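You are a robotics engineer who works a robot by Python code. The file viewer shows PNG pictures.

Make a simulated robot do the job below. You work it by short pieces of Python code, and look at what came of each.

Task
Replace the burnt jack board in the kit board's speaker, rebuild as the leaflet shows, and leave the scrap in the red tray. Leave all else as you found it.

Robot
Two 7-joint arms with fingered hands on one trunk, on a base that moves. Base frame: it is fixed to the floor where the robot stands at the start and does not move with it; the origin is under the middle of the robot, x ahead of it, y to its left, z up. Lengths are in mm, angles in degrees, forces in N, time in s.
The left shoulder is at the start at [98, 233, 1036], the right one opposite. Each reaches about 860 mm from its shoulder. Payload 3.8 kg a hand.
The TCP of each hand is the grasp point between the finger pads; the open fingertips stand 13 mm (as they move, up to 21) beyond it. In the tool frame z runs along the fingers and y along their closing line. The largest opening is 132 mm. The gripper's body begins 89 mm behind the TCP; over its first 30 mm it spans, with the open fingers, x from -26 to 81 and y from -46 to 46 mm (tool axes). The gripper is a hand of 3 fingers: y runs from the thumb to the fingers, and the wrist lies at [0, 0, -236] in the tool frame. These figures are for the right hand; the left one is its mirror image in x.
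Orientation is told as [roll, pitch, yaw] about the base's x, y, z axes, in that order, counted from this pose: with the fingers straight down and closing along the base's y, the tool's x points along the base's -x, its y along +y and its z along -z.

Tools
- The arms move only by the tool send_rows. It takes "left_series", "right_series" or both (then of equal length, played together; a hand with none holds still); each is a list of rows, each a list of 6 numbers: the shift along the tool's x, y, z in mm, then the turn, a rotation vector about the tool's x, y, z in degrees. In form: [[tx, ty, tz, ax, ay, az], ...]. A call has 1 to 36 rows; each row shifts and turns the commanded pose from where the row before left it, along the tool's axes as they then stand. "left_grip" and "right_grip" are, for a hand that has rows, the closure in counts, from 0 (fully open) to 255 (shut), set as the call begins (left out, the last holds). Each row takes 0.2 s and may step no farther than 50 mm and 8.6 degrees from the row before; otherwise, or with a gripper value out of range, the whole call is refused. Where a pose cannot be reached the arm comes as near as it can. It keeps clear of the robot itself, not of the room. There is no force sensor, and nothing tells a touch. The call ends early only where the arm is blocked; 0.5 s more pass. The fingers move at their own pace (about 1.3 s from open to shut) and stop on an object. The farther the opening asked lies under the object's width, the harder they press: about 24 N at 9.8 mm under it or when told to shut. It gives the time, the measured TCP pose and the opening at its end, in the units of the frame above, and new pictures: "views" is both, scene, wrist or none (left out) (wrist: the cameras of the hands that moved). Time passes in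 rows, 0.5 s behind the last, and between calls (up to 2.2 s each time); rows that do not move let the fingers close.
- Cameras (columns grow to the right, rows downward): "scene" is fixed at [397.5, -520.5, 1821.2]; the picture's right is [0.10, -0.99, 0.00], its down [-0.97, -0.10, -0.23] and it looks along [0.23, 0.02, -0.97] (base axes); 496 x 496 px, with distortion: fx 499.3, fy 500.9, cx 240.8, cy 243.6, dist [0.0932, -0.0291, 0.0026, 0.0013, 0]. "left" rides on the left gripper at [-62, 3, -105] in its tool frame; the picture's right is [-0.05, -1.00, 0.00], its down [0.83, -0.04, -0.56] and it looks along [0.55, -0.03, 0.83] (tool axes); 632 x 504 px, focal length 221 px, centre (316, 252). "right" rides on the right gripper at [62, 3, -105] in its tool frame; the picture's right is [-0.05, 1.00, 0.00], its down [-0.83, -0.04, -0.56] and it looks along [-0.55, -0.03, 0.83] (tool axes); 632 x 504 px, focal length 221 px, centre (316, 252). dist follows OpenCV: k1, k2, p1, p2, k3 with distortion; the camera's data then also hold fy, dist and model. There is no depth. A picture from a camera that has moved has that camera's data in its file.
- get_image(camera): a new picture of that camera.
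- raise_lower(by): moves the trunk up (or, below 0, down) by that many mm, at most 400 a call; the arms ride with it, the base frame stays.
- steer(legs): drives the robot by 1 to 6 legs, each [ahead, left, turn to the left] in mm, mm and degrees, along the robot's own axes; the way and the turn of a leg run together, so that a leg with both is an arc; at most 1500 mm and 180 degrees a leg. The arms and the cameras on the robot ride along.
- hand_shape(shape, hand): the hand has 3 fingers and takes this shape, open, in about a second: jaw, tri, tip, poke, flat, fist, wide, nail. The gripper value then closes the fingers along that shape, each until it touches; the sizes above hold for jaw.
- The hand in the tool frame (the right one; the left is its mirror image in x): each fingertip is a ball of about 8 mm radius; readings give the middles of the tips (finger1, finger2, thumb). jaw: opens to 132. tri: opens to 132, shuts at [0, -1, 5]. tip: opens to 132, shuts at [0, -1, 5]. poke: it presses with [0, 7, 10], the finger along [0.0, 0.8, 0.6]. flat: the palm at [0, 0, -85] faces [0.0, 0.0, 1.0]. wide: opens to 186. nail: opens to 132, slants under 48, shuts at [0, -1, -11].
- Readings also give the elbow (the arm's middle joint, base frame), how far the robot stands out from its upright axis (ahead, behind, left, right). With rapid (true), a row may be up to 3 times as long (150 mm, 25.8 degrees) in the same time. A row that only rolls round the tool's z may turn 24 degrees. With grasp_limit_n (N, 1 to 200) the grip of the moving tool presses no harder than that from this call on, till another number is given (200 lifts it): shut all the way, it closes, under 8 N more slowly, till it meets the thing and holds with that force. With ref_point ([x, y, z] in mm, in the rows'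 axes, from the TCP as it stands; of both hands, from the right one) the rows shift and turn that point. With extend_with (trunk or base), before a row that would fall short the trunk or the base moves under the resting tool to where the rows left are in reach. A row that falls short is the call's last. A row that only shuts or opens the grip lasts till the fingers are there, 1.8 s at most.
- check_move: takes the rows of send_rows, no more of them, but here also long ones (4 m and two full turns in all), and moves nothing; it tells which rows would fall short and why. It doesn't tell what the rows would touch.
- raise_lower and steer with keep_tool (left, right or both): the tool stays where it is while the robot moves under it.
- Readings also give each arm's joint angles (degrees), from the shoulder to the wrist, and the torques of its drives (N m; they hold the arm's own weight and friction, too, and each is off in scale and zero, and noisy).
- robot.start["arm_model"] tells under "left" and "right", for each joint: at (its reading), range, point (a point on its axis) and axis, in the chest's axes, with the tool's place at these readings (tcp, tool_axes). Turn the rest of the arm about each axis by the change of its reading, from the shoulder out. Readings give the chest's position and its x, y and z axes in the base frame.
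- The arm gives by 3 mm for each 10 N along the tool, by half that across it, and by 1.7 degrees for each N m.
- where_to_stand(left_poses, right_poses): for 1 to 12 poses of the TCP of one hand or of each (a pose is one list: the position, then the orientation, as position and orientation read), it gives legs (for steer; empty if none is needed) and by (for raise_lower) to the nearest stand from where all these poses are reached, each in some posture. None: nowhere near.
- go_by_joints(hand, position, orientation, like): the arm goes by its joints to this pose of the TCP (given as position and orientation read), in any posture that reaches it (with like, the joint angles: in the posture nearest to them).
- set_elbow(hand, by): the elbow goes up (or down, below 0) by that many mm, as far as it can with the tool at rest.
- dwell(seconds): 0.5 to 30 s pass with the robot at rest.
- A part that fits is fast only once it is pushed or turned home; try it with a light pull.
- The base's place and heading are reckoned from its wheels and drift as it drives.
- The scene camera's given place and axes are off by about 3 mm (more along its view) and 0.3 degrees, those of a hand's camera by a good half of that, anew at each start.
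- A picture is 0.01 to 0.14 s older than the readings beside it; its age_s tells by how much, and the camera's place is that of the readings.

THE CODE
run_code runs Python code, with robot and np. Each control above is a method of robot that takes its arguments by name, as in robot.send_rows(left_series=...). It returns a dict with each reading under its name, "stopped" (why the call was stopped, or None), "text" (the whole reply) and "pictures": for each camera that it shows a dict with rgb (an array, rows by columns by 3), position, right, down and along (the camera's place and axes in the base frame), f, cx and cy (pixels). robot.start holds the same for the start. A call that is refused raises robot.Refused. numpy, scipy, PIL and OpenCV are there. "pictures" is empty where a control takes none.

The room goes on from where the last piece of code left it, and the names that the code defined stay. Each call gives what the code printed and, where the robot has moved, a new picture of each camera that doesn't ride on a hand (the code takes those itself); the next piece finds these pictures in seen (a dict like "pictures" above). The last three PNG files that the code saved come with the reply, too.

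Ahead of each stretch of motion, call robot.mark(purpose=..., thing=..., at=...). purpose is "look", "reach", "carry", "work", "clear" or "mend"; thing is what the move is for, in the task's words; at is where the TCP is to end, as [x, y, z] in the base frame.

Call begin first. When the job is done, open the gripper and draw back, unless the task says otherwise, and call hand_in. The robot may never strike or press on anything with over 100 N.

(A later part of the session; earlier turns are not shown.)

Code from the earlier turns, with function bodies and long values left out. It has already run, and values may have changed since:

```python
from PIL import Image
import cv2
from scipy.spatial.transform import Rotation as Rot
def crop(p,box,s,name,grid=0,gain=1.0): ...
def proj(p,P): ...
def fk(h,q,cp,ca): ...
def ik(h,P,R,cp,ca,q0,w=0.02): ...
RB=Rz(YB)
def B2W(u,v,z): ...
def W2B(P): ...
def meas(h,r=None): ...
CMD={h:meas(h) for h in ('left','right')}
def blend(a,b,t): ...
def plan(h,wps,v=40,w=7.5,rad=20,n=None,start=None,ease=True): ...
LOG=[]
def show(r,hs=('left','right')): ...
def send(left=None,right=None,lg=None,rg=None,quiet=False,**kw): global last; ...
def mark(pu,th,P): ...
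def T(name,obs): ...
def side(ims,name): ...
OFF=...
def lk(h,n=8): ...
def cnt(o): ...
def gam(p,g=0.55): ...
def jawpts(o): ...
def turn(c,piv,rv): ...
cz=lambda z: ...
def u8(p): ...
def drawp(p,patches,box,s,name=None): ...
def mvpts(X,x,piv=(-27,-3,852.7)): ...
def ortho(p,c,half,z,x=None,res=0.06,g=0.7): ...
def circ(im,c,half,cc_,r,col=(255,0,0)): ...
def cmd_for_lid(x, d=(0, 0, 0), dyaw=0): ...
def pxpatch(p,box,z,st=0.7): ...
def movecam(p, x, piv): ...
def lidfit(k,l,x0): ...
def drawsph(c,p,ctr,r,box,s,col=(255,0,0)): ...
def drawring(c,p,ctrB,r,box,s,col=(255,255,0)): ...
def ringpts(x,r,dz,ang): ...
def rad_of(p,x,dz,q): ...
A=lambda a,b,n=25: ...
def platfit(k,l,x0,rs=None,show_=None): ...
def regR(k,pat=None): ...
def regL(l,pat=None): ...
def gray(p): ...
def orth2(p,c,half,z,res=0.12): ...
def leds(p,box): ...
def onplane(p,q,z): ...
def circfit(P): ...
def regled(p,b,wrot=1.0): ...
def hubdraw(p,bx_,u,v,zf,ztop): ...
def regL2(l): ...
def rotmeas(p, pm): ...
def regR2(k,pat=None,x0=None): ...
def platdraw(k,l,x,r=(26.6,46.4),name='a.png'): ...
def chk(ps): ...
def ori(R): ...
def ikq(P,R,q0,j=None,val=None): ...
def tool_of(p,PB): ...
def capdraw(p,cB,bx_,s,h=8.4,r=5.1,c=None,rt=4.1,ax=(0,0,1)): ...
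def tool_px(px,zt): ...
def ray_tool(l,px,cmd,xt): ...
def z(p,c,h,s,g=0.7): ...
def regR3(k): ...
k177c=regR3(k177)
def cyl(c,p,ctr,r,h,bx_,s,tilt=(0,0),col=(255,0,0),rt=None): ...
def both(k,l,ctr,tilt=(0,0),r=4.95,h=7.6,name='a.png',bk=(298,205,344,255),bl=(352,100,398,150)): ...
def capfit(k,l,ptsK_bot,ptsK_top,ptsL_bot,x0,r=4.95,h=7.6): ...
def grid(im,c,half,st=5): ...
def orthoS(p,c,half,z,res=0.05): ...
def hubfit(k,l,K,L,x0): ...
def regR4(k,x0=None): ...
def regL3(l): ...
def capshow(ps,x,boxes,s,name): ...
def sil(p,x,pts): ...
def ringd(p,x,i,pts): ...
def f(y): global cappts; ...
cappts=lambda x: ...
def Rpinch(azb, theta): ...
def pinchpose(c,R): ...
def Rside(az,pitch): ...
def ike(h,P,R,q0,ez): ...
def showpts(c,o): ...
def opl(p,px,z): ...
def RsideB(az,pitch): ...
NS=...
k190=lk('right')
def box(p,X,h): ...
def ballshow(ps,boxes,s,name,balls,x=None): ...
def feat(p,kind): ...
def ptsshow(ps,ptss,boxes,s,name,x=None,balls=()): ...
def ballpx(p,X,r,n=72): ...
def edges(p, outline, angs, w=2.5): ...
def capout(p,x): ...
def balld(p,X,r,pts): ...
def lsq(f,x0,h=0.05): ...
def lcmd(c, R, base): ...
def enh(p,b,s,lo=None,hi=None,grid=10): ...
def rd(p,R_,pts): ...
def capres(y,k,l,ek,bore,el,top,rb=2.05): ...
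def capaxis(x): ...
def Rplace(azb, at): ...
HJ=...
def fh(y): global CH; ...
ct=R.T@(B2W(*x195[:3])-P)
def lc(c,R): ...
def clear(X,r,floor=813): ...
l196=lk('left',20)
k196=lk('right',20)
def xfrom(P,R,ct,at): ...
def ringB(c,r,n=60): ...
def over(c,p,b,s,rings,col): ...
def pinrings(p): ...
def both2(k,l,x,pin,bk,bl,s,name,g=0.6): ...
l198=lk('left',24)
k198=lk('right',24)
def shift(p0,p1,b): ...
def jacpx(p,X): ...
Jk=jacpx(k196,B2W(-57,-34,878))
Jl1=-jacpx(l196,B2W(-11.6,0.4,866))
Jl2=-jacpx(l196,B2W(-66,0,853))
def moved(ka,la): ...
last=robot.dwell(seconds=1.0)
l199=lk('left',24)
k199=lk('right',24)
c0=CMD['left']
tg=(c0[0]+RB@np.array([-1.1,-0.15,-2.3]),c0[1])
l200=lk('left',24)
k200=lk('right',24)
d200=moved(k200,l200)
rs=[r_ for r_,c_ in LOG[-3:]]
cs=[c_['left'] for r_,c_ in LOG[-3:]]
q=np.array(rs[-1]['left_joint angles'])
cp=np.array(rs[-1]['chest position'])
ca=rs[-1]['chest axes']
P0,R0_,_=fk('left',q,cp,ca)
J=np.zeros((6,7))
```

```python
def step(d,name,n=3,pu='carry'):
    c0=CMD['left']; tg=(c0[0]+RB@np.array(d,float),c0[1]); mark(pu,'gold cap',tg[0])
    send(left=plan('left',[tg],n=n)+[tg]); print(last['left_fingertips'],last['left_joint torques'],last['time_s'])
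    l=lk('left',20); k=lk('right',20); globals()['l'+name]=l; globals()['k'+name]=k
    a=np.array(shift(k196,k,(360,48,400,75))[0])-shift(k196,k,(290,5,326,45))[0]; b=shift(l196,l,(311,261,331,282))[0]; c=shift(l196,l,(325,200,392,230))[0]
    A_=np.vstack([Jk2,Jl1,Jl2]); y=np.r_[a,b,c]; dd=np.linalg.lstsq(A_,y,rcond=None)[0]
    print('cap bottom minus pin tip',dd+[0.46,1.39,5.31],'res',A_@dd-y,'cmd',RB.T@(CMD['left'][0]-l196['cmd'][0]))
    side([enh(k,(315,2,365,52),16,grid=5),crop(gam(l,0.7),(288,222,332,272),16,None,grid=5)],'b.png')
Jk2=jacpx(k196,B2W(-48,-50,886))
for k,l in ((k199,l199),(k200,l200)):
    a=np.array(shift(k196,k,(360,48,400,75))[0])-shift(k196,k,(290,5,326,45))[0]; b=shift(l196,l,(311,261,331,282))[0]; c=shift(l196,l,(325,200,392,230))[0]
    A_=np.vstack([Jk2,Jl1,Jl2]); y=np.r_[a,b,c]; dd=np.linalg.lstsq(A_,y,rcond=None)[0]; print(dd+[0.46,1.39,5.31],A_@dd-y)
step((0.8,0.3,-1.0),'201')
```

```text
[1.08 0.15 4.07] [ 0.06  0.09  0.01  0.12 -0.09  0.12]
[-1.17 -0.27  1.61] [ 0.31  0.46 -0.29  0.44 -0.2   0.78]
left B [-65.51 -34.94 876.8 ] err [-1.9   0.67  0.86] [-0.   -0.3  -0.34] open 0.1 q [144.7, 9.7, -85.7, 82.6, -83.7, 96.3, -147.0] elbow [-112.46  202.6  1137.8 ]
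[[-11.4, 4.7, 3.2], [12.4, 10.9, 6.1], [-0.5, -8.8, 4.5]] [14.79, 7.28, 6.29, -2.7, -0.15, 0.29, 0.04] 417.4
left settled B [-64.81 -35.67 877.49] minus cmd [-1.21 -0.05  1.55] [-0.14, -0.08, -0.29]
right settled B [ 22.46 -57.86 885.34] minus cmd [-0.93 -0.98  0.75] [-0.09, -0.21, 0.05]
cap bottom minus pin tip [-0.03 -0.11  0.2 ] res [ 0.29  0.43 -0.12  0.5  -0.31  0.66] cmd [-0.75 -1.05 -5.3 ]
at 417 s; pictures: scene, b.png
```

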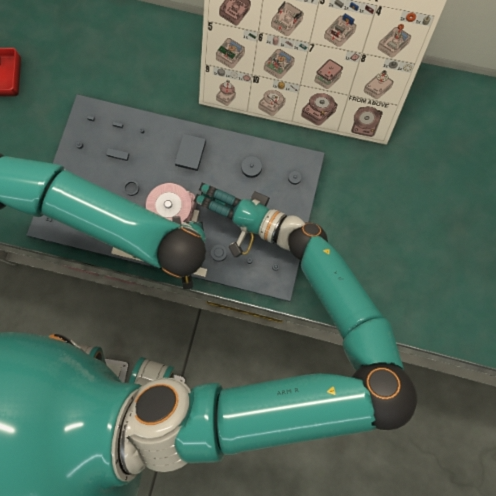

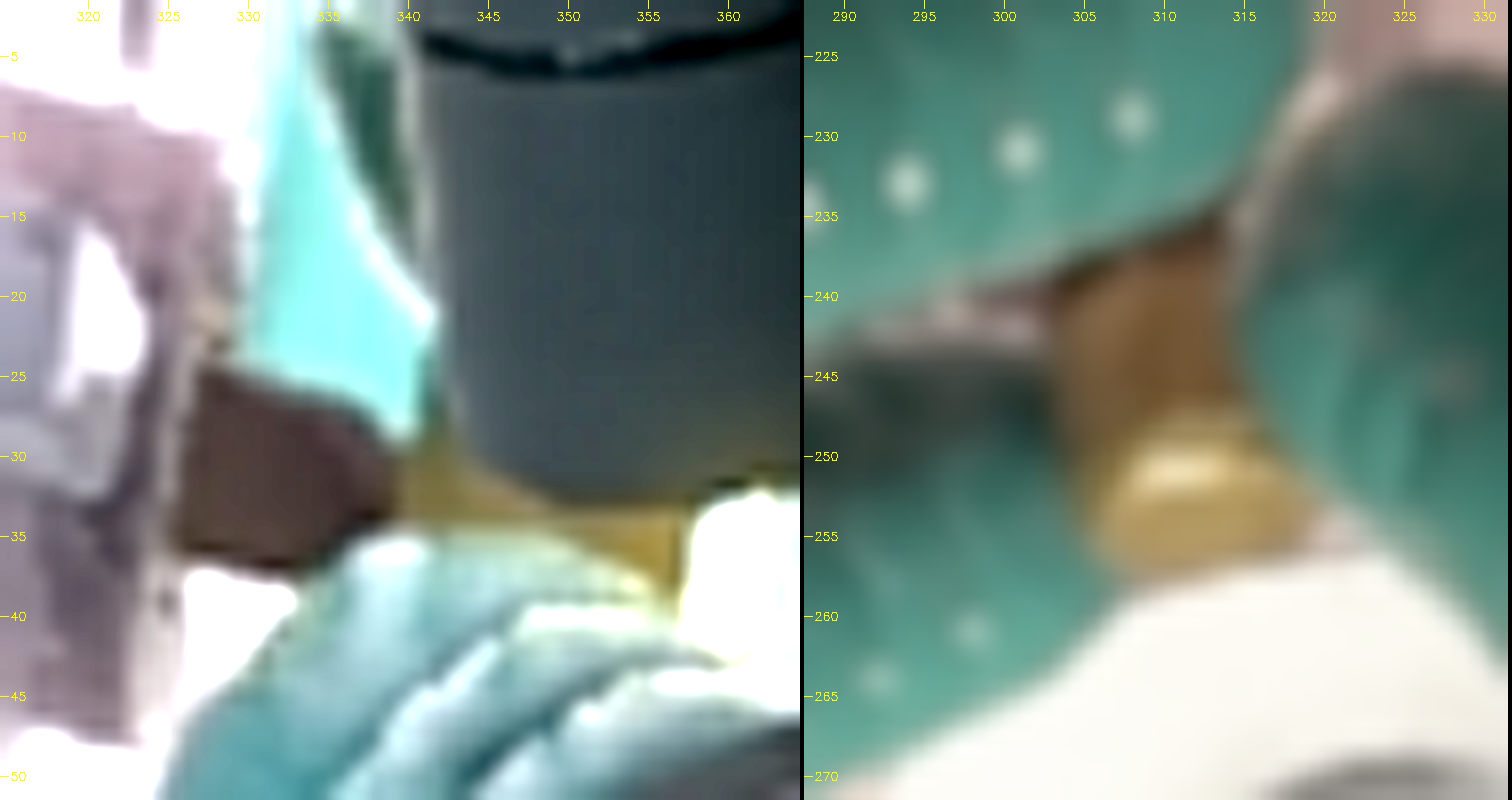

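```python
step((0,0.05,-2.3),'202',n=4)
side([crop(gam(k202,0.6),(270,0,400,130),6,None,grid=10),crop(gam(l202,0.8),(270,170,400,300),6,None,grid=10)],'a.png')
```

```text
left B [-64.38 -34.37 874.7 ] err [-0.77  1.19  1.06] [-0.   -0.3  -0.34] open 0.1 q [144.5, 9.6, -85.9, 82.6, -83.9, 96.2, -146.9] elbow [-109.8   200.96 1141.2 ]
[[-11.4, 4.7, 3.2], [12.4, 10.9, 6.1], [-0.5, -8.8, 4.5]] [14.46, 6.48, 6.17, -2.62, -0.02, 0.27, 0.03] 418.5
left settled B [-63.94 -35.83 875.38] minus cmd [-0.33 -0.26  1.74] [-0.12, -0.2, -0.29]
right settled B [ 22.46 -57.86 885.33] minus cmd [-0.93 -0.98  0.74] [-0.09, -0.21, 0.05]
cap bottom minus pin tip [ 0.63  0.4  -2.54] res [ 0.47  0.69 -0.29  0.84 -0.42  1.03] cmd [-0.75 -1.   -7.6 ]
at 419 s; pictures: scene, b.png, a.png
```

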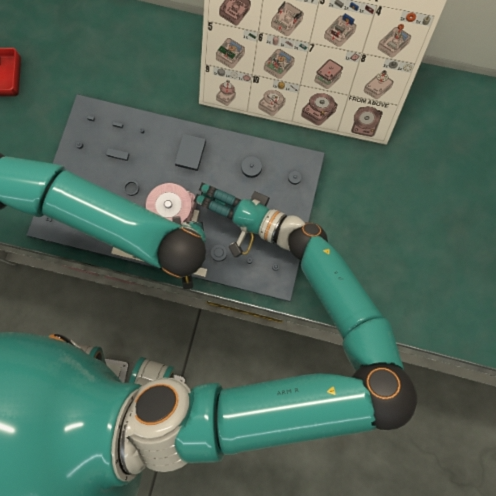

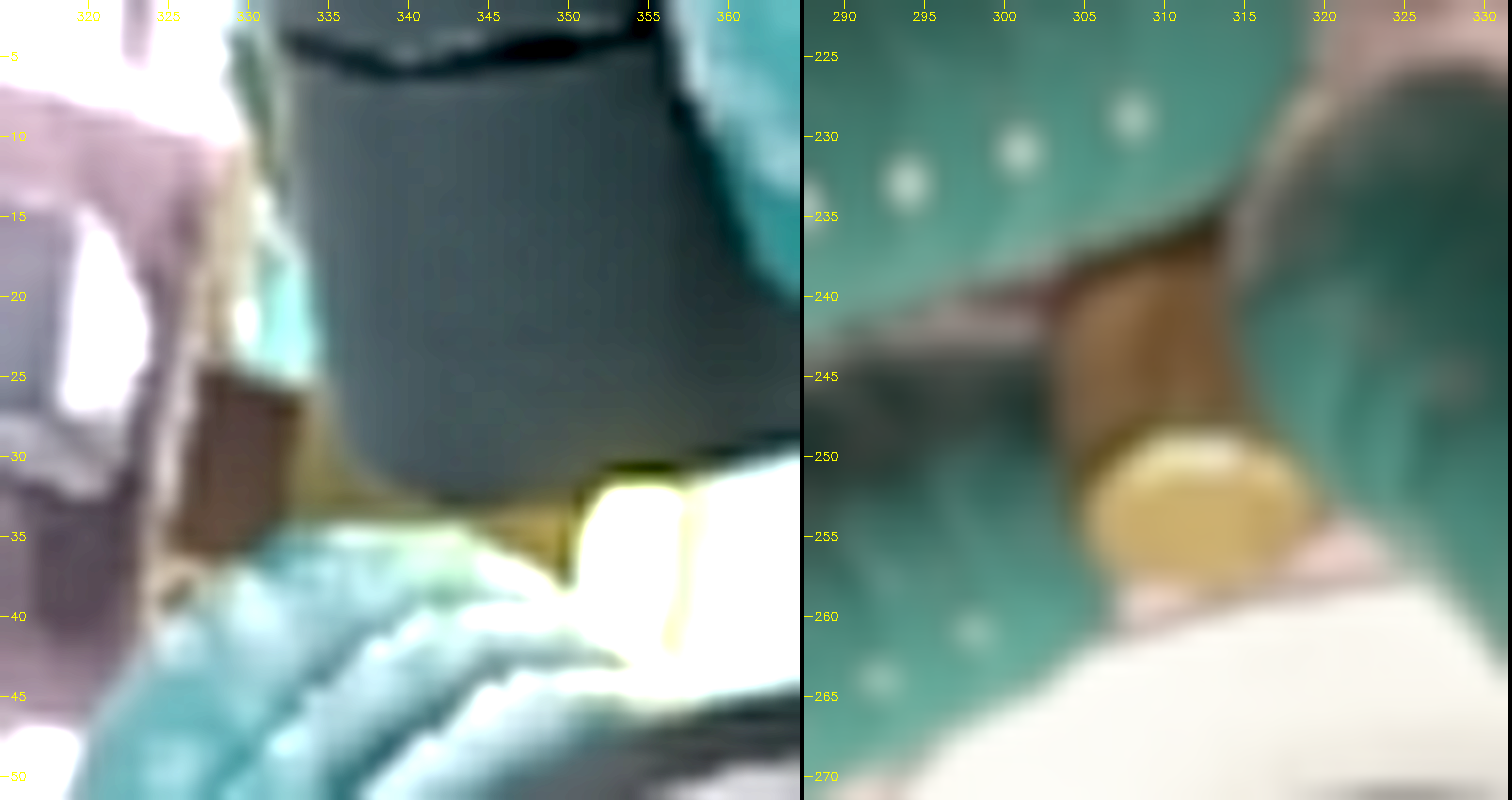

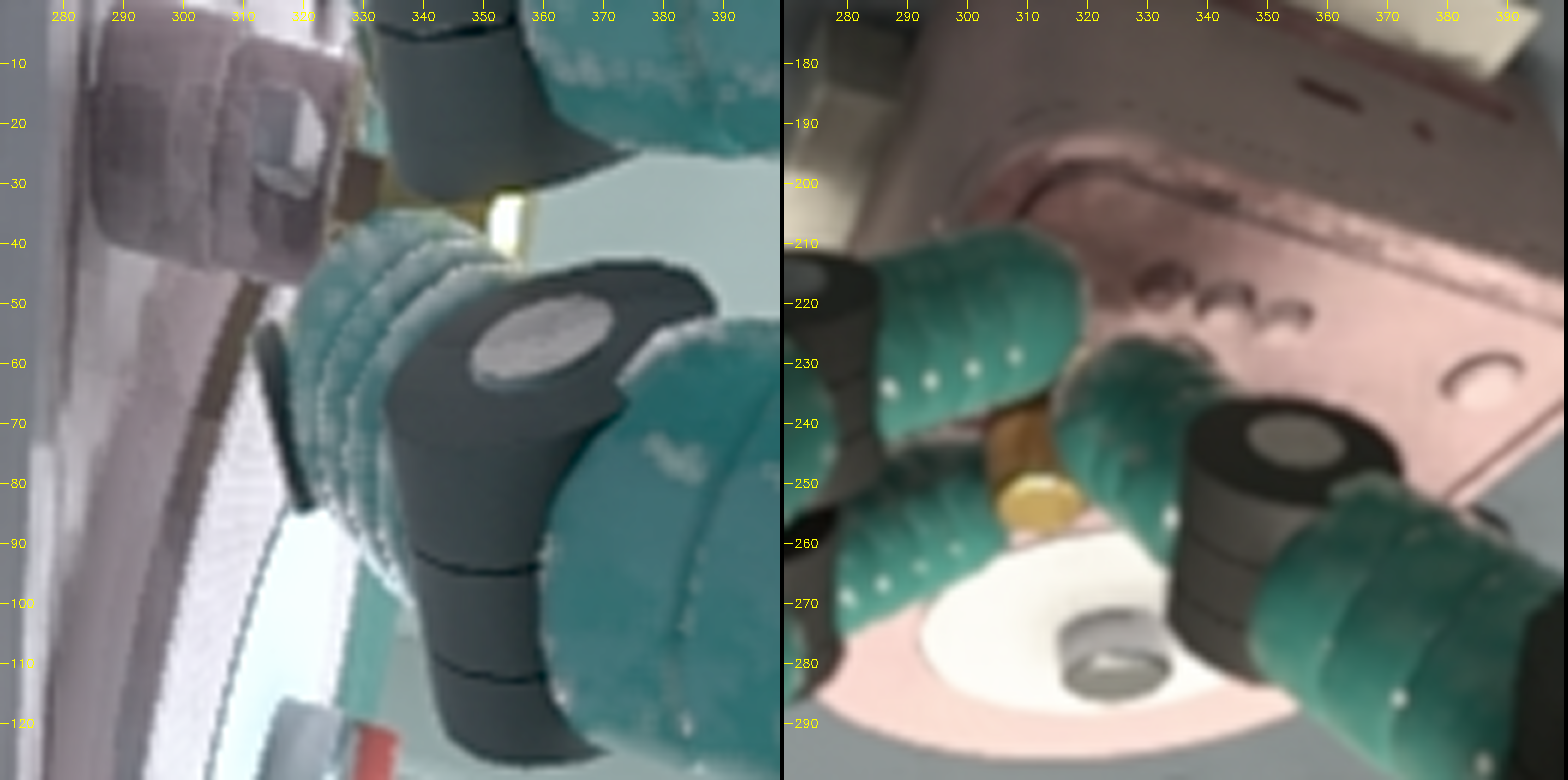

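```python
side([crop(gam(k190,0.8),(240,80,300,135),12,None,grid=5),crop(gam(k196,0.6),(295,0,355,55),12,None,grid=5),crop(gam(k177c,0.7),(300,170,350,225),12,None,grid=5)],'a.png')
```

```text
at 419 s; pictures: none, as the robot has not moved
```

View /tmp/a.png

```text
The path /tmp/a.png does not exist. Please provide a valid path.
```

```python
import os; print(os.getcwd())
side([crop(gam(k190,0.8),(240,80,300,135),11,None,grid=5),crop(gam(k196,0.6),(295,0,355,55),11,None,grid=5),crop(gam(k177c,0.7),(300,170,350,225),11,None,grid=5)],'cw.png')
print(os.listdir('.')[:20])
```

```text
/workdir/runs/start0
['now.json', '.link', 'r.png', '.new', 'a.png', '.mark', 'c.png', 's.png', 'cw.png', '.shown', 'l.png', 'printed.txt', 'pics', 'b.png']
at 419 s; pictures: cw.png
```

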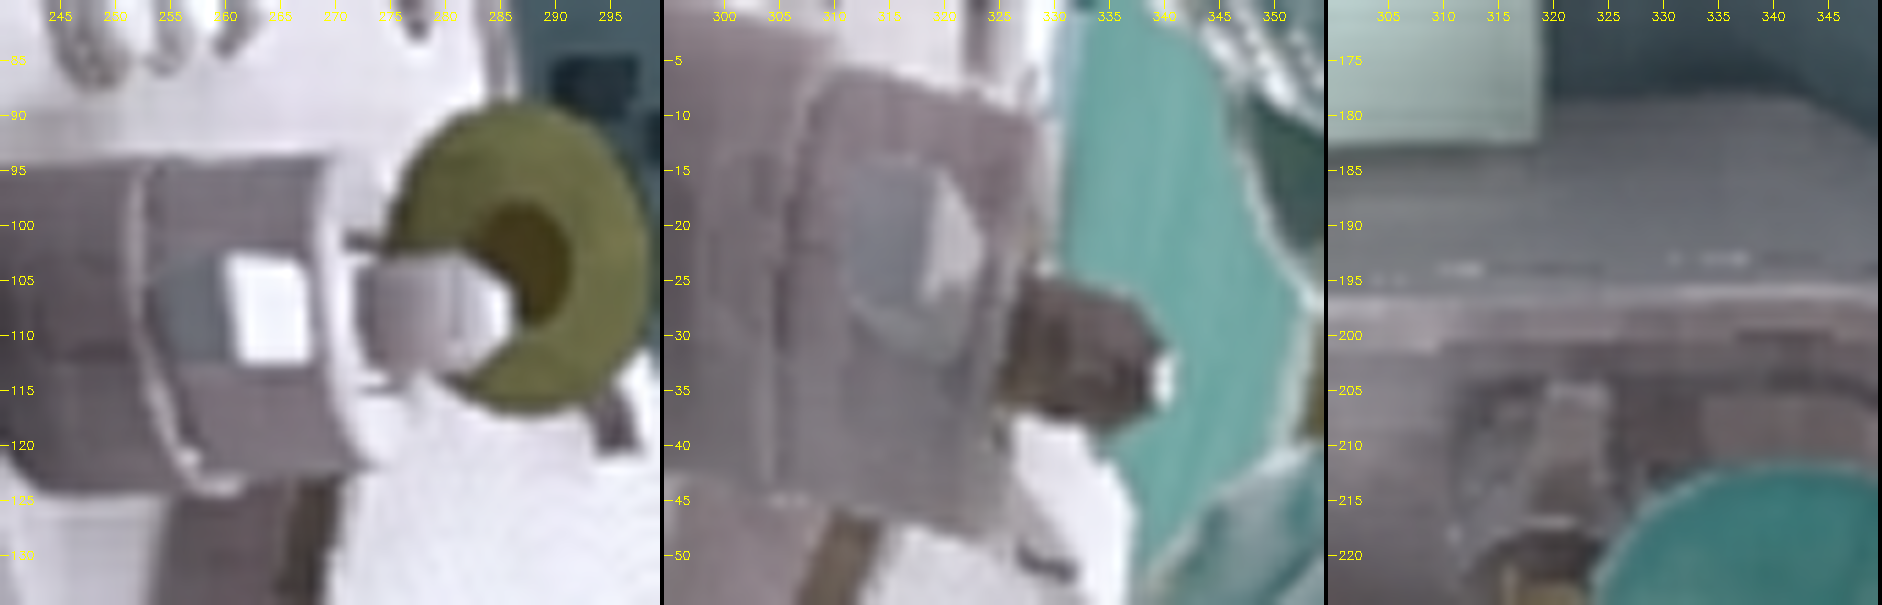

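```python
cw=T('cw',[(k190,260.5,107.5),(k196,318.8,21.0)]); pt=T('pin',[(k190,285.2,107.8),(k196,340.3,34.0)]); print(cw-pt)
print('k177',onplane(k177c,(322.5,204.5),864.8),'k190',onplane(k190,(260.5,107.5),865.0),onplane(k190,(267.5,107.5),865.0))
pinL=np.array([-57.35,-34.9,871.6])
def cwclear(X,r):
    b=W2B(X)-pinL; a=np.radians(80); s_=b[0]*np.cos(a)+b[1]*np.sin(a); t_=-b[0]*np.sin(a)+b[1]*np.cos(a); z=b[2]+871.6
    q=np.array([abs(s_-18.5)-32.5,abs(t_)-1.6,abs(z-863.6)-1.6]); return np.linalg.norm(np.maximum(q,0))+min(q.max(),0)-r
def hubclear(X,r):
    b=W2B(X)-pinL; return np.hypot(max(np.hypot(b[0],b[1])-5.4,0),max(b[2]+5.2,0))-r
Pn=l196['P']+RB@(np.array([0.5,0.3,-2.7])-[0.46,1.39,5.31]); Rn=l196['R']
print('cap',W2B(Pn+Rn@ct))
def rep(Pn,Rn,os=(None,6,9,12,16)):
    for o in os:
        j={k:np.array(v,float) for k,v in HJ.items()} if o is None else jawpts(o)
        out={k:round(float(cwclear(Pn+Rn@j[k],r_)),1) for k,r_ in (('T',8.3),('F1',7.7),('F2',7.7))}
        for k in ('Tn','F1n','F2n'): out[k]=round(float(min(cwclear(Pn+Rn@(j[k]+[dx,0,-0.5]),1) for dx in (-4,0,4))),1)
        out['Thub']=round(float(hubclear(Pn+Rn@j['T'],8.3)),1); out['F2nz']=round(float(min(W2B(Pn+Rn@(j['F2n']+[dx,0,0]))[2] for dx in (-4,4))),1)
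        out['capT']=round(float(np.linalg.norm((W2B(Pn+Rn@j['T'])-pinL)[:2])-13.35),1); out['capF']=round(float(np.linalg.norm((W2B(Pn+Rn@j['F1'])-pinL)[:2])-12.75),1)
        print(o,out)
rep(Pn,Rn)
cc_=W2B(Pn+Rn@ct)
for nm,rv in (('yaw-12',(0,0,-12)),('upright 12',12*np.array([np.cos(np.radians(140)),np.sin(np.radians(140)),0]))):
    c_=turn((Pn,Rn),cc_,rv); print(nm,'lean',np.degrees(np.arccos(-c_[1][2,2]))); rep(*c_)
```

```text
cw [-58.88 -43.21 864.49] [0.1, 0.1]
pin [-56.69 -31.29 870.8 ] [0.2, 0.2]
[ -2.2  -11.91  -6.31]
k177 [[-59.17 -44.77 864.8 ]] k190 [[-58.91 -44.28 865.  ]] [[-57.72 -36.73 865.  ]]
cap [-56.86 -34.59 872.5 ]
None {'T': 1.3, 'F1': 3.9, 'F2': 2.7, 'Tn': 1.6, 'F1n': 7.5, 'F2n': 5.7, 'Thub': -1.5, 'F2nz': 854.8, 'capT': -2.4, 'capF': -1.3}
6 {'T': 3.9, 'F1': 4.1, 'F2': -0.5, 'Tn': 4.4, 'F1n': 7.6, 'F2n': 4.6, 'Thub': 2.3, 'F2nz': 853.0, 'capT': 1.2, 'capF': -1.3}
9 {'T': 4.7, 'F1': 4.7, 'F2': -0.8, 'Tn': 5.3, 'F1n': 8.5, 'F2n': 4.7, 'Thub': 3.6, 'F2nz': 852.8, 'capT': 2.6, 'capF': 0.0}
12 {'T': 5.5, 'F1': 5.3, 'F2': -0.7, 'Tn': 6.2, 'F1n': 9.4, 'F2n': 4.9, 'Thub': 4.9, 'F2nz': 852.7, 'capT': 4.0, 'capF': 1.3}
16 {'T': 6.6, 'F1': 6.1, 'F2': -0.2, 'Tn': 7.5, 'F1n': 10.7, 'F2n': 5.6, 'Thub': 6.7, 'F2nz': 852.5, 'capT': 5.9, 'capF': 3.2}
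yaw-12 lean 23.094411966114897
None {'T': 0.4, 'F1': 3.0, 'F2': 4.8, 'Tn': -0.7, 'F1n': 6.4, 'F2n': 6.6, 'Thub': -1.4, 'F2nz': 854.8, 'capT': -2.3, 'capF': -1.4}
6 {'T': 2.3, 'F1': 3.2, 'F2': 2.4, 'Tn': 1.2, 'F1n': 6.4, 'F2n': 5.5, 'Thub': 2.4, 'F2nz': 853.0, 'capT': 1.3, 'capF': -1.4}
9 {'T': 2.9, 'F1': 3.5, 'F2': 1.9, 'Tn': 1.9, 'F1n': 7.0, 'F2n': 5.3, 'Thub': 3.7, 'F2nz': 852.8, 'capT': 2.7, 'capF': -0.1}
12 {'T': 3.4, 'F1': 3.8, 'F2': 1.7, 'Tn': 2.5, 'F1n': 7.7, 'F2n': 5.2, 'Thub': 5.0, 'F2nz': 852.7, 'capT': 4.2, 'capF': 1.2}
16 {'T': 4.1, 'F1': 4.3, 'F2': 1.8, 'Tn': 3.4, 'F1n': 8.5, 'F2n': 5.6, 'Thub': 6.9, 'F2nz': 852.5, 'capT': 6.1, 'capF': 3.0}
upright 12 lean 11.614399843452425
None {'T': 1.6, 'F1': 3.8, 'F2': 4.0, 'Tn': 2.7, 'F1n': 6.3, 'F2n': 6.1, 'Thub': -1.3, 'F2nz': 858.4, 'capT': -2.4, 'capF': -1.3}
6 {'T': 3.9, 'F1': 4.1, 'F2': 1.0, 'Tn': 5.4, 'F1n': 6.5, 'F2n': 2.6, 'Thub': 2.2, 'F2nz': 857.2, 'capT': 1.2, 'capF': -1.3}
9 {'T': 4.6, 'F1': 4.7, 'F2': 0.9, 'Tn': 6.3, 'F1n': 7.4, 'F2n': 2.6, 'Thub': 3.4, 'F2nz': 857.2, 'capT': 2.6, 'capF': 0.0}
12 {'T': 5.4, 'F1': 5.4, 'F2': 1.1, 'Tn': 7.2, 'F1n': 8.4, 'F2n': 3.3, 'Thub': 4.7, 'F2nz': 857.2, 'capT': 4.0, 'capF': 1.3}
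16 {'T': 6.4, 'F1': 6.2, 'F2': 1.7, 'Tn': 8.4, 'F1n': 9.6, 'F2n': 4.9, 'Thub': 6.5, 'F2nz': 857.2, 'capT': 5.9, 'capF': 3.2}
at 419 s; pictures: none, as the robot has not moved
```

```python
capc=W2B(CMD['left'][0]+RB@OFF['left'][0]+CMD['left'][1]@ct)
c_=turn(CMD['left'],capc,12*np.array([np.cos(np.radians(140)),np.sin(np.radians(140)),0])); c_=turn(c_,capc,(0,0,-4))
dd=np.array([-0.3,-0.2,-0.6])
t_=turn(turn((Pn,Rn),cc_,12*np.array([np.cos(np.radians(140)),np.sin(np.radians(140)),0])),cc_,(0,0,-4)); rep(t_[0]+RB@dd,t_[1])
c0=CMD['left']; rows=[]
for t in (0.1,0.3,0.55,0.8,0.95,1.0):
    R_=blend(c0,c_,t)[1]; rows.append((B2W(*capc)+RB@dd*t-RB@OFF['left'][0]-R_@ct,R_))
mark('work','gold cap',rows[-1][0])
r=send(left=rows); print(last['left_fingertips'],last['left_joint torques'])
l203=lk('left',16); k203=lk('right',16)
side([crop(gam(k203,0.6),(270,0,400,130),6,None,grid=10),crop(gam(l203,0.8),(270,170,400,300),6,None,grid=10)],'a.png')
side([enh(k203,(315,2,365,52),16,grid=5),crop(gam(l203,0.7),(288,222,332,272),16,None,grid=5)],'b.png')
```

```text
None {'T': 1.3, 'F1': 2.9, 'F2': 4.8, 'Tn': 2.6, 'F1n': 5.7, 'F2n': 7.1, 'Thub': -1.5, 'F2nz': 857.8, 'capT': -2.2, 'capF': -1.4}
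6 {'T': 3.3, 'F1': 3.2, 'F2': 2.0, 'Tn': 4.7, 'F1n': 5.8, 'F2n': 3.9, 'Thub': 2.0, 'F2nz': 856.6, 'capT': 1.3, 'capF': -1.4}
9 {'T': 4.0, 'F1': 3.8, 'F2': 1.9, 'Tn': 5.6, 'F1n': 6.6, 'F2n': 3.7, 'Thub': 3.3, 'F2nz': 856.6, 'capT': 2.7, 'capF': -0.1}
12 {'T': 4.7, 'F1': 4.3, 'F2': 1.9, 'Tn': 6.4, 'F1n': 7.4, 'F2n': 4.1, 'Thub': 4.6, 'F2nz': 856.6, 'capT': 4.1, 'capF': 1.2}
16 {'T': 5.5, 'F1': 5.1, 'F2': 2.3, 'Tn': 7.5, 'F1n': 8.5, 'F2n': 5.3, 'Thub': 6.4, 'F2nz': 856.6, 'capT': 6.0, 'capF': 3.1}
left B [-62.75 -34.44 876.3 ] err [0.97 0.51 2.04] [-0.12  0.05 -0.11] open 0.1 q [139.6, 17.0, -81.3, 87.3, -82.6, 90.2, -151.8] elbow [ -92.08  247.95 1128.7 ]
[[-11.4, 4.7, 3.2], [12.4, 10.9, 6.1], [0.3, -8.0, 4.0]] [15.26, 5.2, 7.34, -1.48, 0.19, -0.14, 0.07]
left settled B [-64.28 -34.71 874.26] minus cmd [-0.56  0.23 -0.  ] [-0.25, -0.01, -0.04]
right settled B [ 22.64 -57.73 885.3 ] minus cmd [-0.75 -0.85  0.71] [-0.1, -0.2, 0.05]
at 420 s; pictures: scene, a.png, b.png
```

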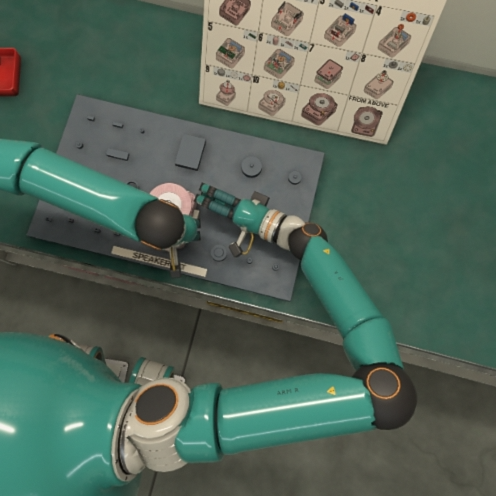

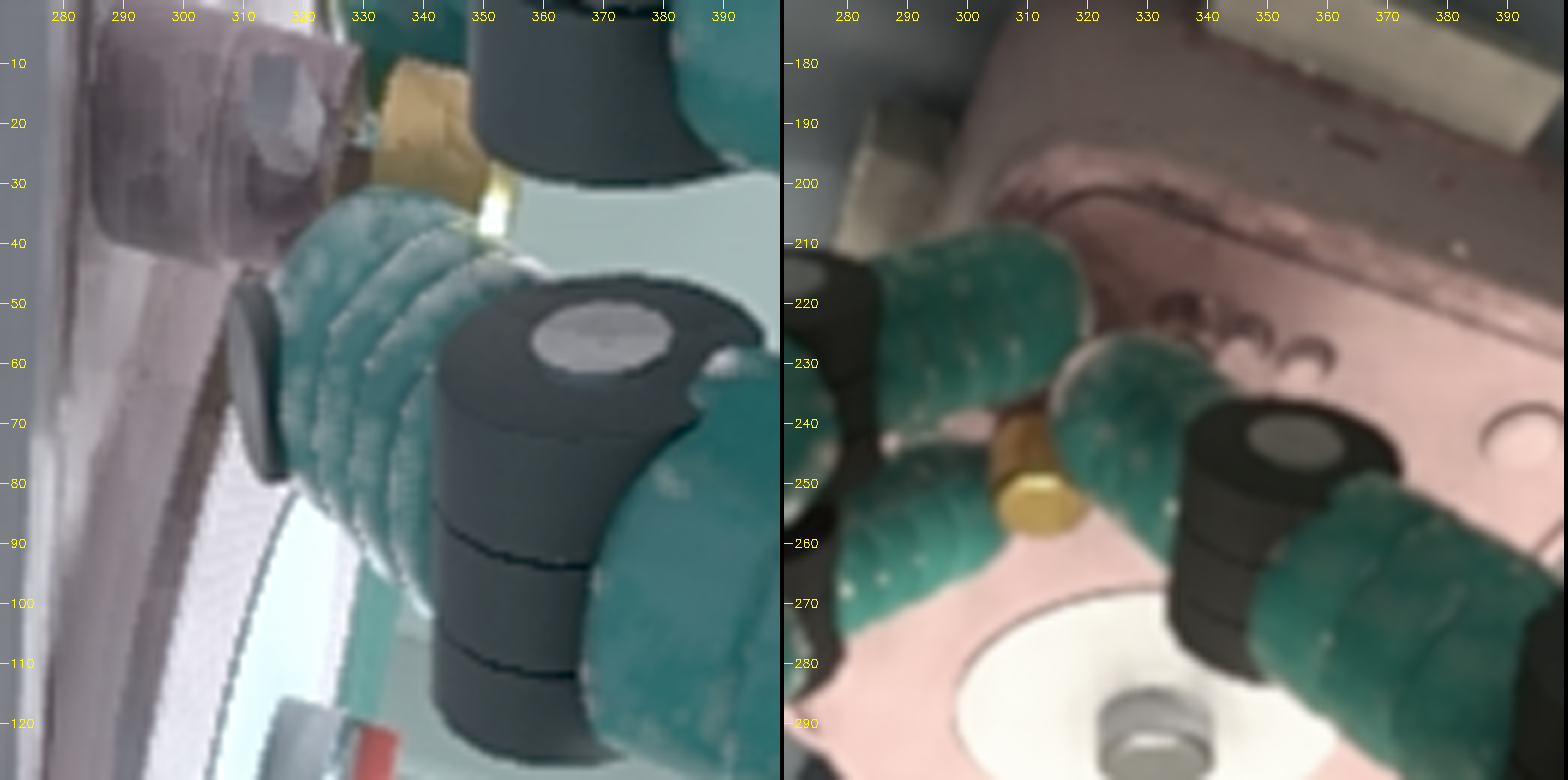

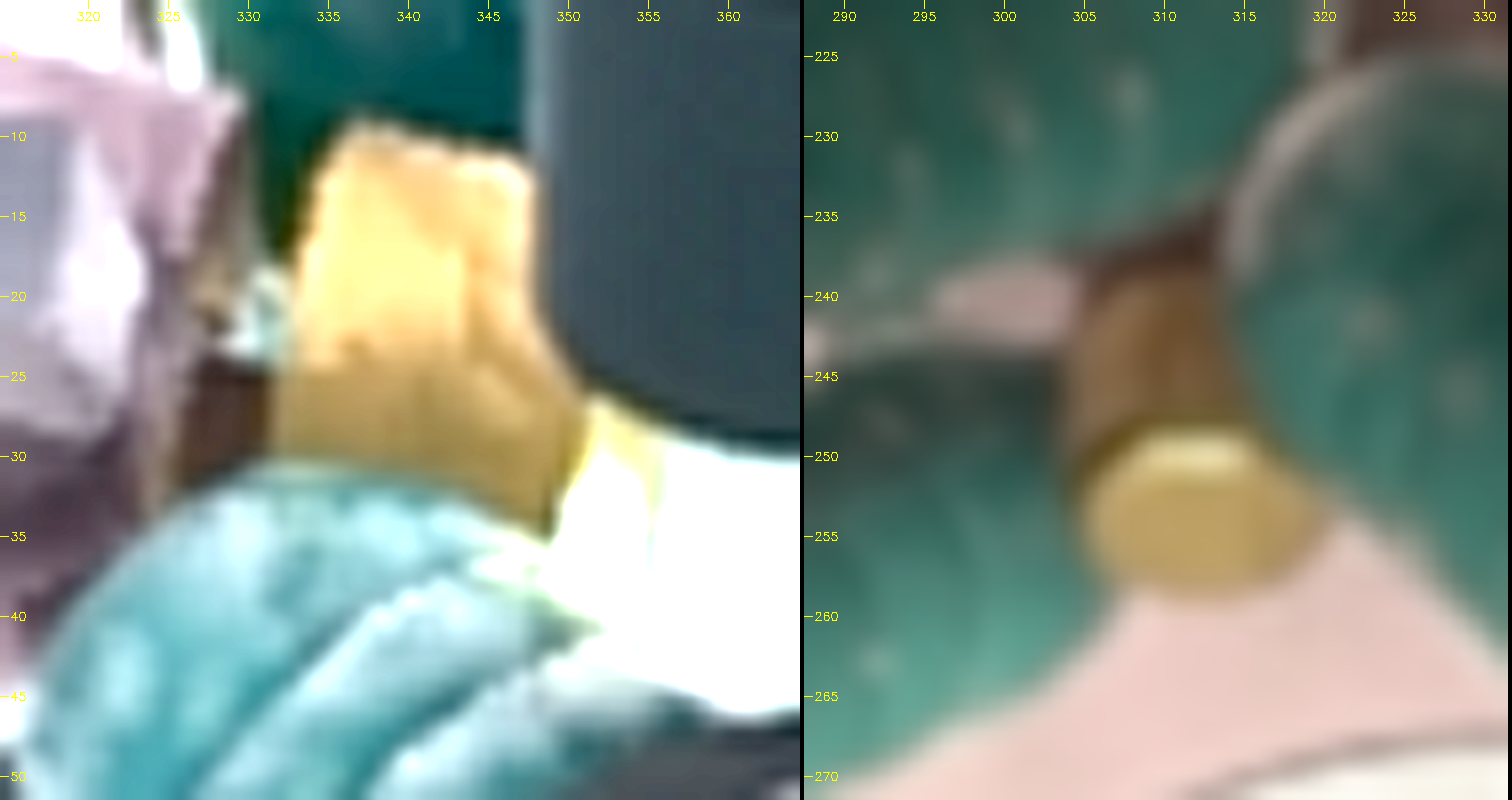

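```python
Pt,Rt_=t_[0]+RB@dd,t_[1]
for dz in (3,6,9,12): print(dz,end=' '); rep(Pt+RB@np.array([-0.06*dz,0,dz]),Rt_,(14,))
c0=CMD['left']; tg=(c0[0]+RB@np.array([-1.0,0,19.]),c0[1])
mark('clear','gold cap',tg[0])
r=send(left=[c0]*3+plan('left',[tg],n=4),lg=cnt(14)); print(last['left_fingertips'])
l204=lk('left',16); k204=lk('right',16)
side([crop(gam(k204,0.6),(270,0,400,130),6,None,grid=10),crop(gam(l204,0.8),(270,160,400,290),6,None,grid=10)],'a.png')
side([crop(gam(k204,0.7),(305,0,365,60),13,None,grid=5),crop(gam(k196,0.7),(305,0,365,60),13,None,grid=5)],'b.png')
```

```text
3 14 {'T': 6.8, 'F1': 6.5, 'F2': 3.3, 'Tn': 7.1, 'F1n': 7.8, 'F2n': 3.7, 'Thub': 6.8, 'F2nz': 859.6, 'capT': 5.1, 'capF': 2.0}
6 14 {'T': 8.8, 'F1': 8.7, 'F2': 5.1, 'Tn': 7.7, 'F1n': 8.1, 'F2n': 3.8, 'Thub': 8.6, 'F2nz': 862.6, 'capT': 5.2, 'capF': 1.9}
9 14 {'T': 11.1, 'F1': 11.0, 'F2': 7.3, 'Tn': 9.1, 'F1n': 9.2, 'F2n': 4.5, 'Thub': 10.7, 'F2nz': 865.6, 'capT': 5.4, 'capF': 1.8}
12 14 {'T': 13.6, 'F1': 13.6, 'F2': 9.7, 'Tn': 11.2, 'F1n': 11.0, 'F2n': 6.4, 'Thub': 13.0, 'F2nz': 868.6, 'capT': 5.5, 'capF': 1.7}
left B [-66.72 -34.91 893.  ] err [-2.    0.04 -0.26] [-0.09 -0.05 -0.01] open 14.0 q [141.1, 17.4, -79.9, 86.6, -81.2, 91.7, -152.4] elbow [ -95.91  246.49 1137.9 ]
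[[-11.9, 14.9, 4.3], [11.9, 14.8, 4.7], [-0.5, -16.9, 3.5]]
left settled B [-64.61 -34.7  893.2 ] minus cmd [ 0.11  0.24 -0.06] [-0.13, -0.06, 0.09]
right settled B [ 22.46 -57.86 885.34] minus cmd [-0.93 -0.98  0.75] [-0.09, -0.21, 0.05]
at 422 s; pictures: scene, a.png, b.png
```

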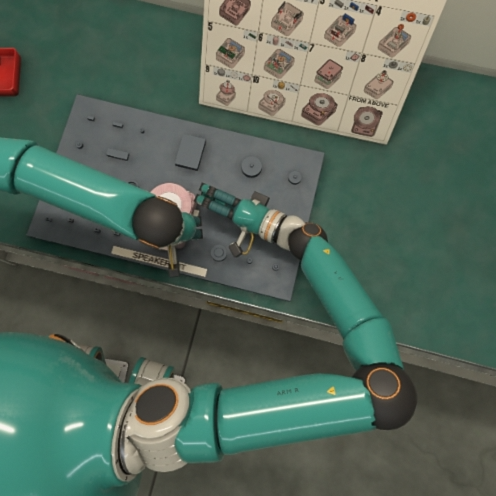

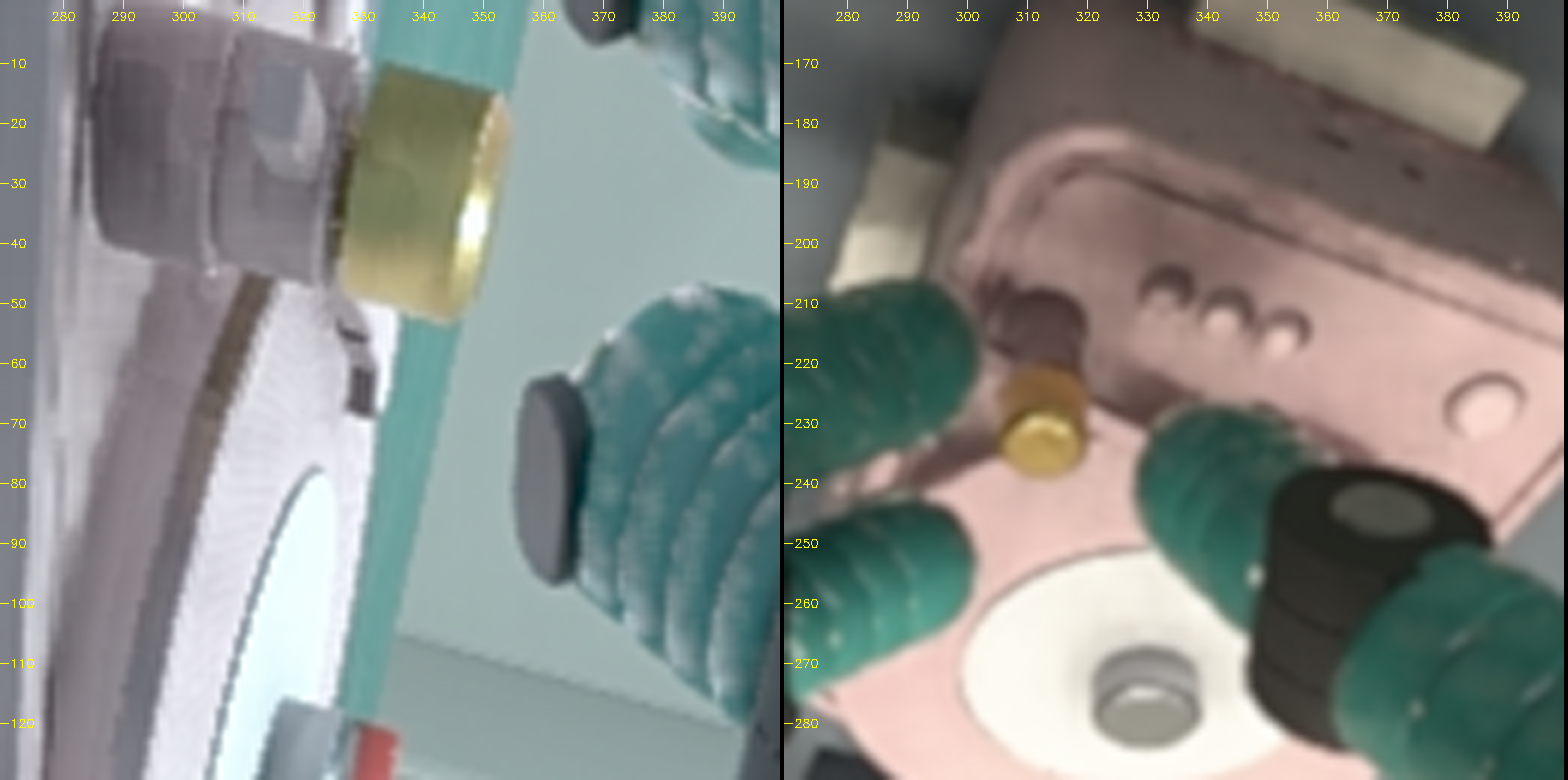

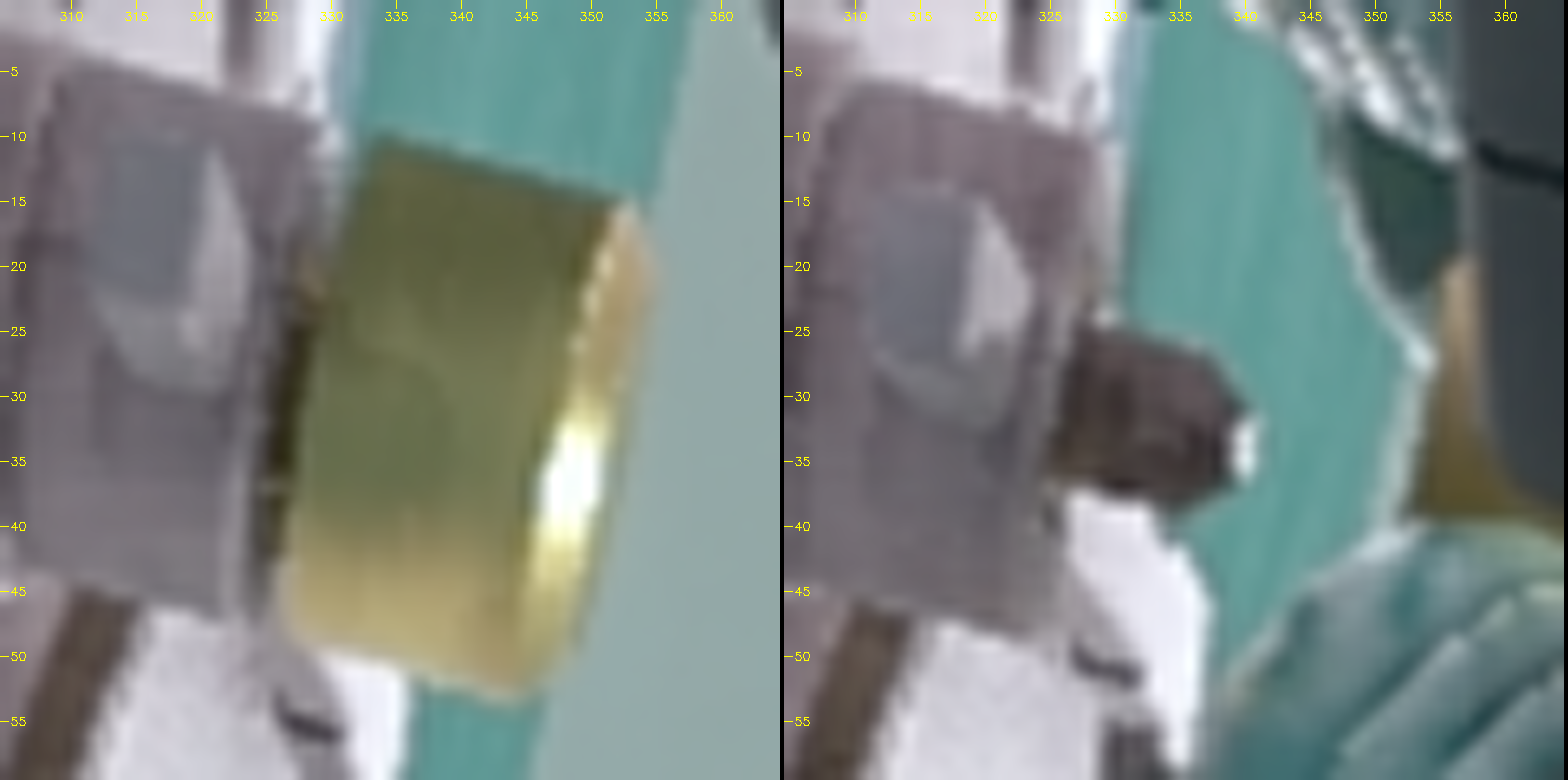

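```python
for r_,c_ in LOG:
    if r_.get('right_shape')=='jaw' and 36<r_['right_opening']<52 and r_['time_s']>280:
        P_,R_=meas('right',r_); print(round(r_['time_s'],1),r_['right_opening'],r_['right_fingertips'][2],'cmd',W2B(c_['right'][0]),'err',RB.T@(P_-c_['right'][0]))
topc=onplane(l204,(312.3,233.4),876.2)[0]; print('top',topc)
print('shell bottom -v edge',onplane(k196,(210,100),814),onplane(k196,(209,180),814), 'top', onplane(k196,(272,100),852))
print(RB.T@CMD['left'][1])
Image.fromarray(cv2.resize(u8(gam(k204,0.7)),None,fx=2,fy=2,interpolation=cv2.INTER_CUBIC)).save('c.png')
```

```text
313.6 50.8 [-0.2, -35.7, 3.8] cmd [-23.5  -3.  869.5] err [-0.7  -1.58 -0.1 ]
321.0 41.8 [-0.4, -28.7, 2.2] cmd [-11.09 -22.31 886.47] err [-0.    0.32 -0.37]
323.4 44.0 [-0.2, -29.9, 2.9] cmd [-12.39 -28.91 871.47] err [-0.57  0.89  6.73]
324.5 44.0 [0.2, -31.7, 3.9] cmd [-12.39 -28.91 885.47] err [ 0.52 -0.37 -0.07]
340.7 46.4 [-0.4, -33.9, 3.9] cmd [-12.2 -31.3 887.5] err [-0.47 -0.82  1.2 ]
342.6 43.0 [-0.6, -27.9, 4.1] cmd [-12.8 -32.8 874.7] err [0.35 1.92 8.  ]
343.9 43.9 [0.1, -32.4, 4.8] cmd [-12.8 -32.8 887.7] err [0.93 0.69 0.5 ]
top [-58.13 -34.21 876.2 ]
shell bottom -v edge [[-22.58 -32.95 814.  ]] [[ 14.41 -45.46 814.  ]] top [[-35.04 -51.23 852.  ]]
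[[ 0.93  0.33  0.18]
 [ 0.32 -0.94  0.08]
 [ 0.2  -0.01 -0.98]]
at 422 s; pictures: c.png
```

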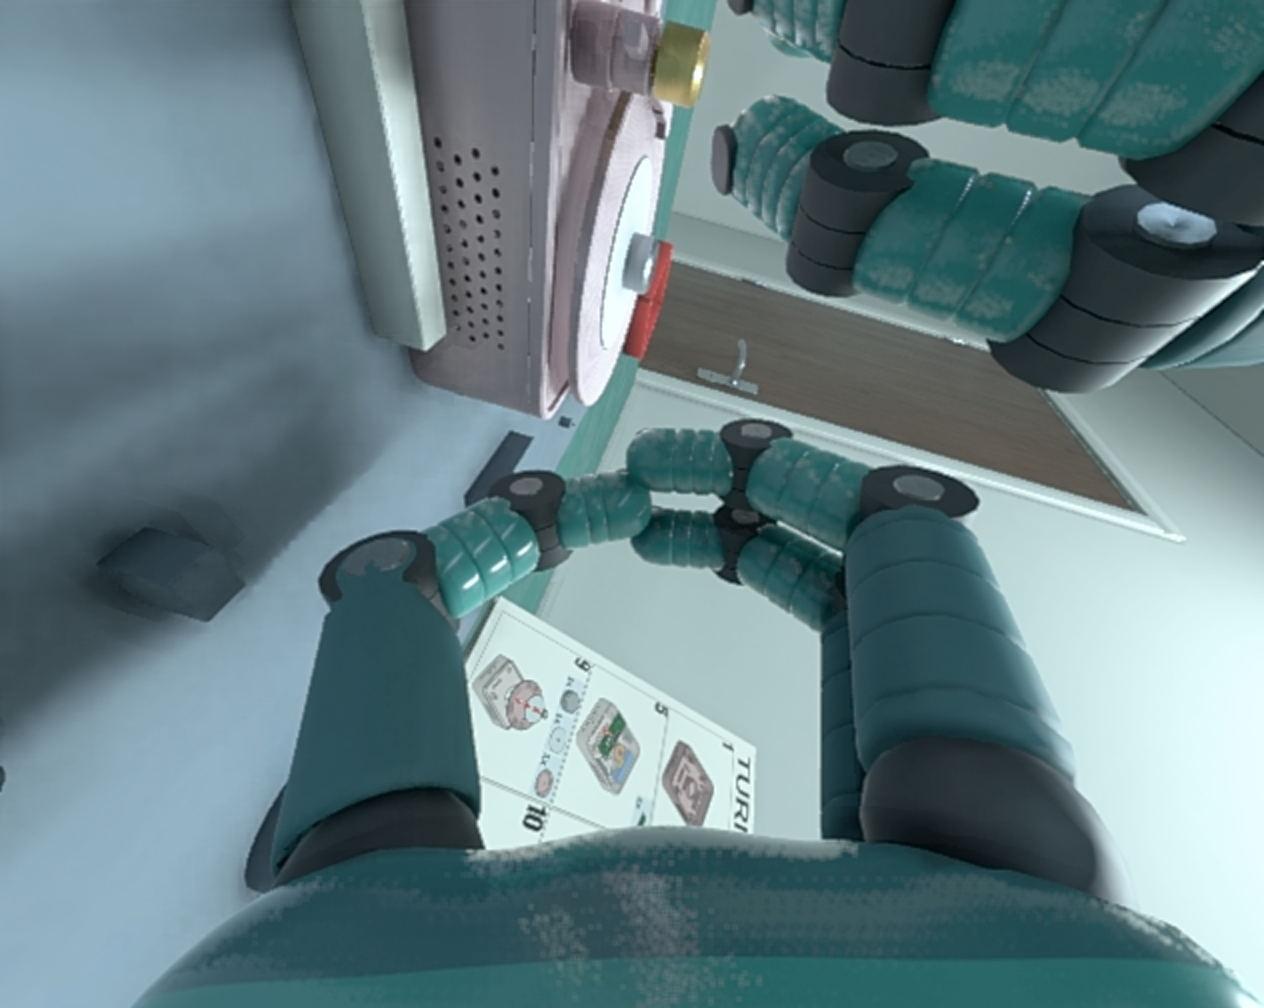

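```python
def Rvert(azy):
    a=np.radians(azy); y=np.array([np.cos(a),np.sin(a),0]); z=np.array([0,0,-1.]); return RB@np.c_[np.cross(y,z),y,z]
def LSo(o):
    j=jawpts(o); return [(j['T'],8.3),(j['F1'],7.7),(j['F2'],7.7),(j['Tk'],10),(j['F1k'],11),(j['F2k'],11),((12,46+o/7,-42),15),((-12,46+o/7,-42),15),((0,-42-o/7,-44),15),((12,40,-85),14),((-12,40,-85),14),((0,0,-115),48),((-62,3,-110),22)]
def hands(cl,cr,o): return min((round(float(np.linalg.norm(cl[0]+cl[1]@np.array(v,float)-cr[0]-cr[1]@np.array(w,float))-r-r2),1),tuple(np.round(v).tolist()),w) for v,r in LSo(o) for w,r2 in NS)
def presspose(azy,z,back=0):
    R_=Rvert(azy); return (B2W(topc[0],topc[1],z)-R_@np.array([-0.3,-30.3+back,0])-RB@OFF['left'][0],R_)
cp=np.array(last['chest position']); ca=last['chest axes']; qL=np.array(last['left_joint angles'])
for azy in (289,280,274):
    c_=presspose(azy,882); q,e=ik('left',*c_,cp,ca,qL); print(azy,q.round(),round(e,1))
    for d in ((0,0,0),(0,-15,0),(5,-25,0),(-5,-35,0)):
        print('   ',d,hands(c_,(CMD['right'][0]+RB@np.array(d,float),CMD['right'][1]),44))
```

```text
289 [ 136.   14.  -77.   72.  -77.   91. -164.] 0.0
    (0, 0, 0) (-3.3, (12.0, 52.0, -42.0), (0, 0, -110))
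    (0, -15, 0) (-9.7, (12.0, 52.0, -42.0), (12, 52, -45))
    (5, -25, 0) (-8.0, (12.0, 52.0, -42.0), (12, 52, -45))
    (-5, -35, 0) (-7.8, (12.0, 52.0, -42.0), (12, 52, -45))
280 [ 136.   14.  -77.   73.  -77.   91. -172.] 0.0
    (0, 0, 0) (-3.5, (12.0, 52.0, -42.0), (0, 0, -110))
    (0, -15, 0) (-0.3, (12.0, 52.0, -42.0), (12, 52, -45))
    (5, -25, 0) (1.1, (12.0, 52.0, -42.0), (12, 52, -45))
    (-5, -35, 0) (-5.4, (12.0, 52.0, -42.0), (12, 52, -45))
274 [ 127.   12.  -64.   77.  -90.  101. -172.] 13.1
    (0, 0, 0) (-1.0, (12.0, 52.0, -42.0), (0, 0, -110))
    (0, -15, 0) (7.1, (12.0, 52.0, -42.0), (12, 52, -45))
    (5, -25, 0) (8.8, (12.0, 52.0, -42.0), (12, 52, -45))
    (-5, -35, 0) (0.3, (12.0, 52.0, -42.0), (12, 52, -45))
at 422 s; pictures: none, as the robot has not moved
```

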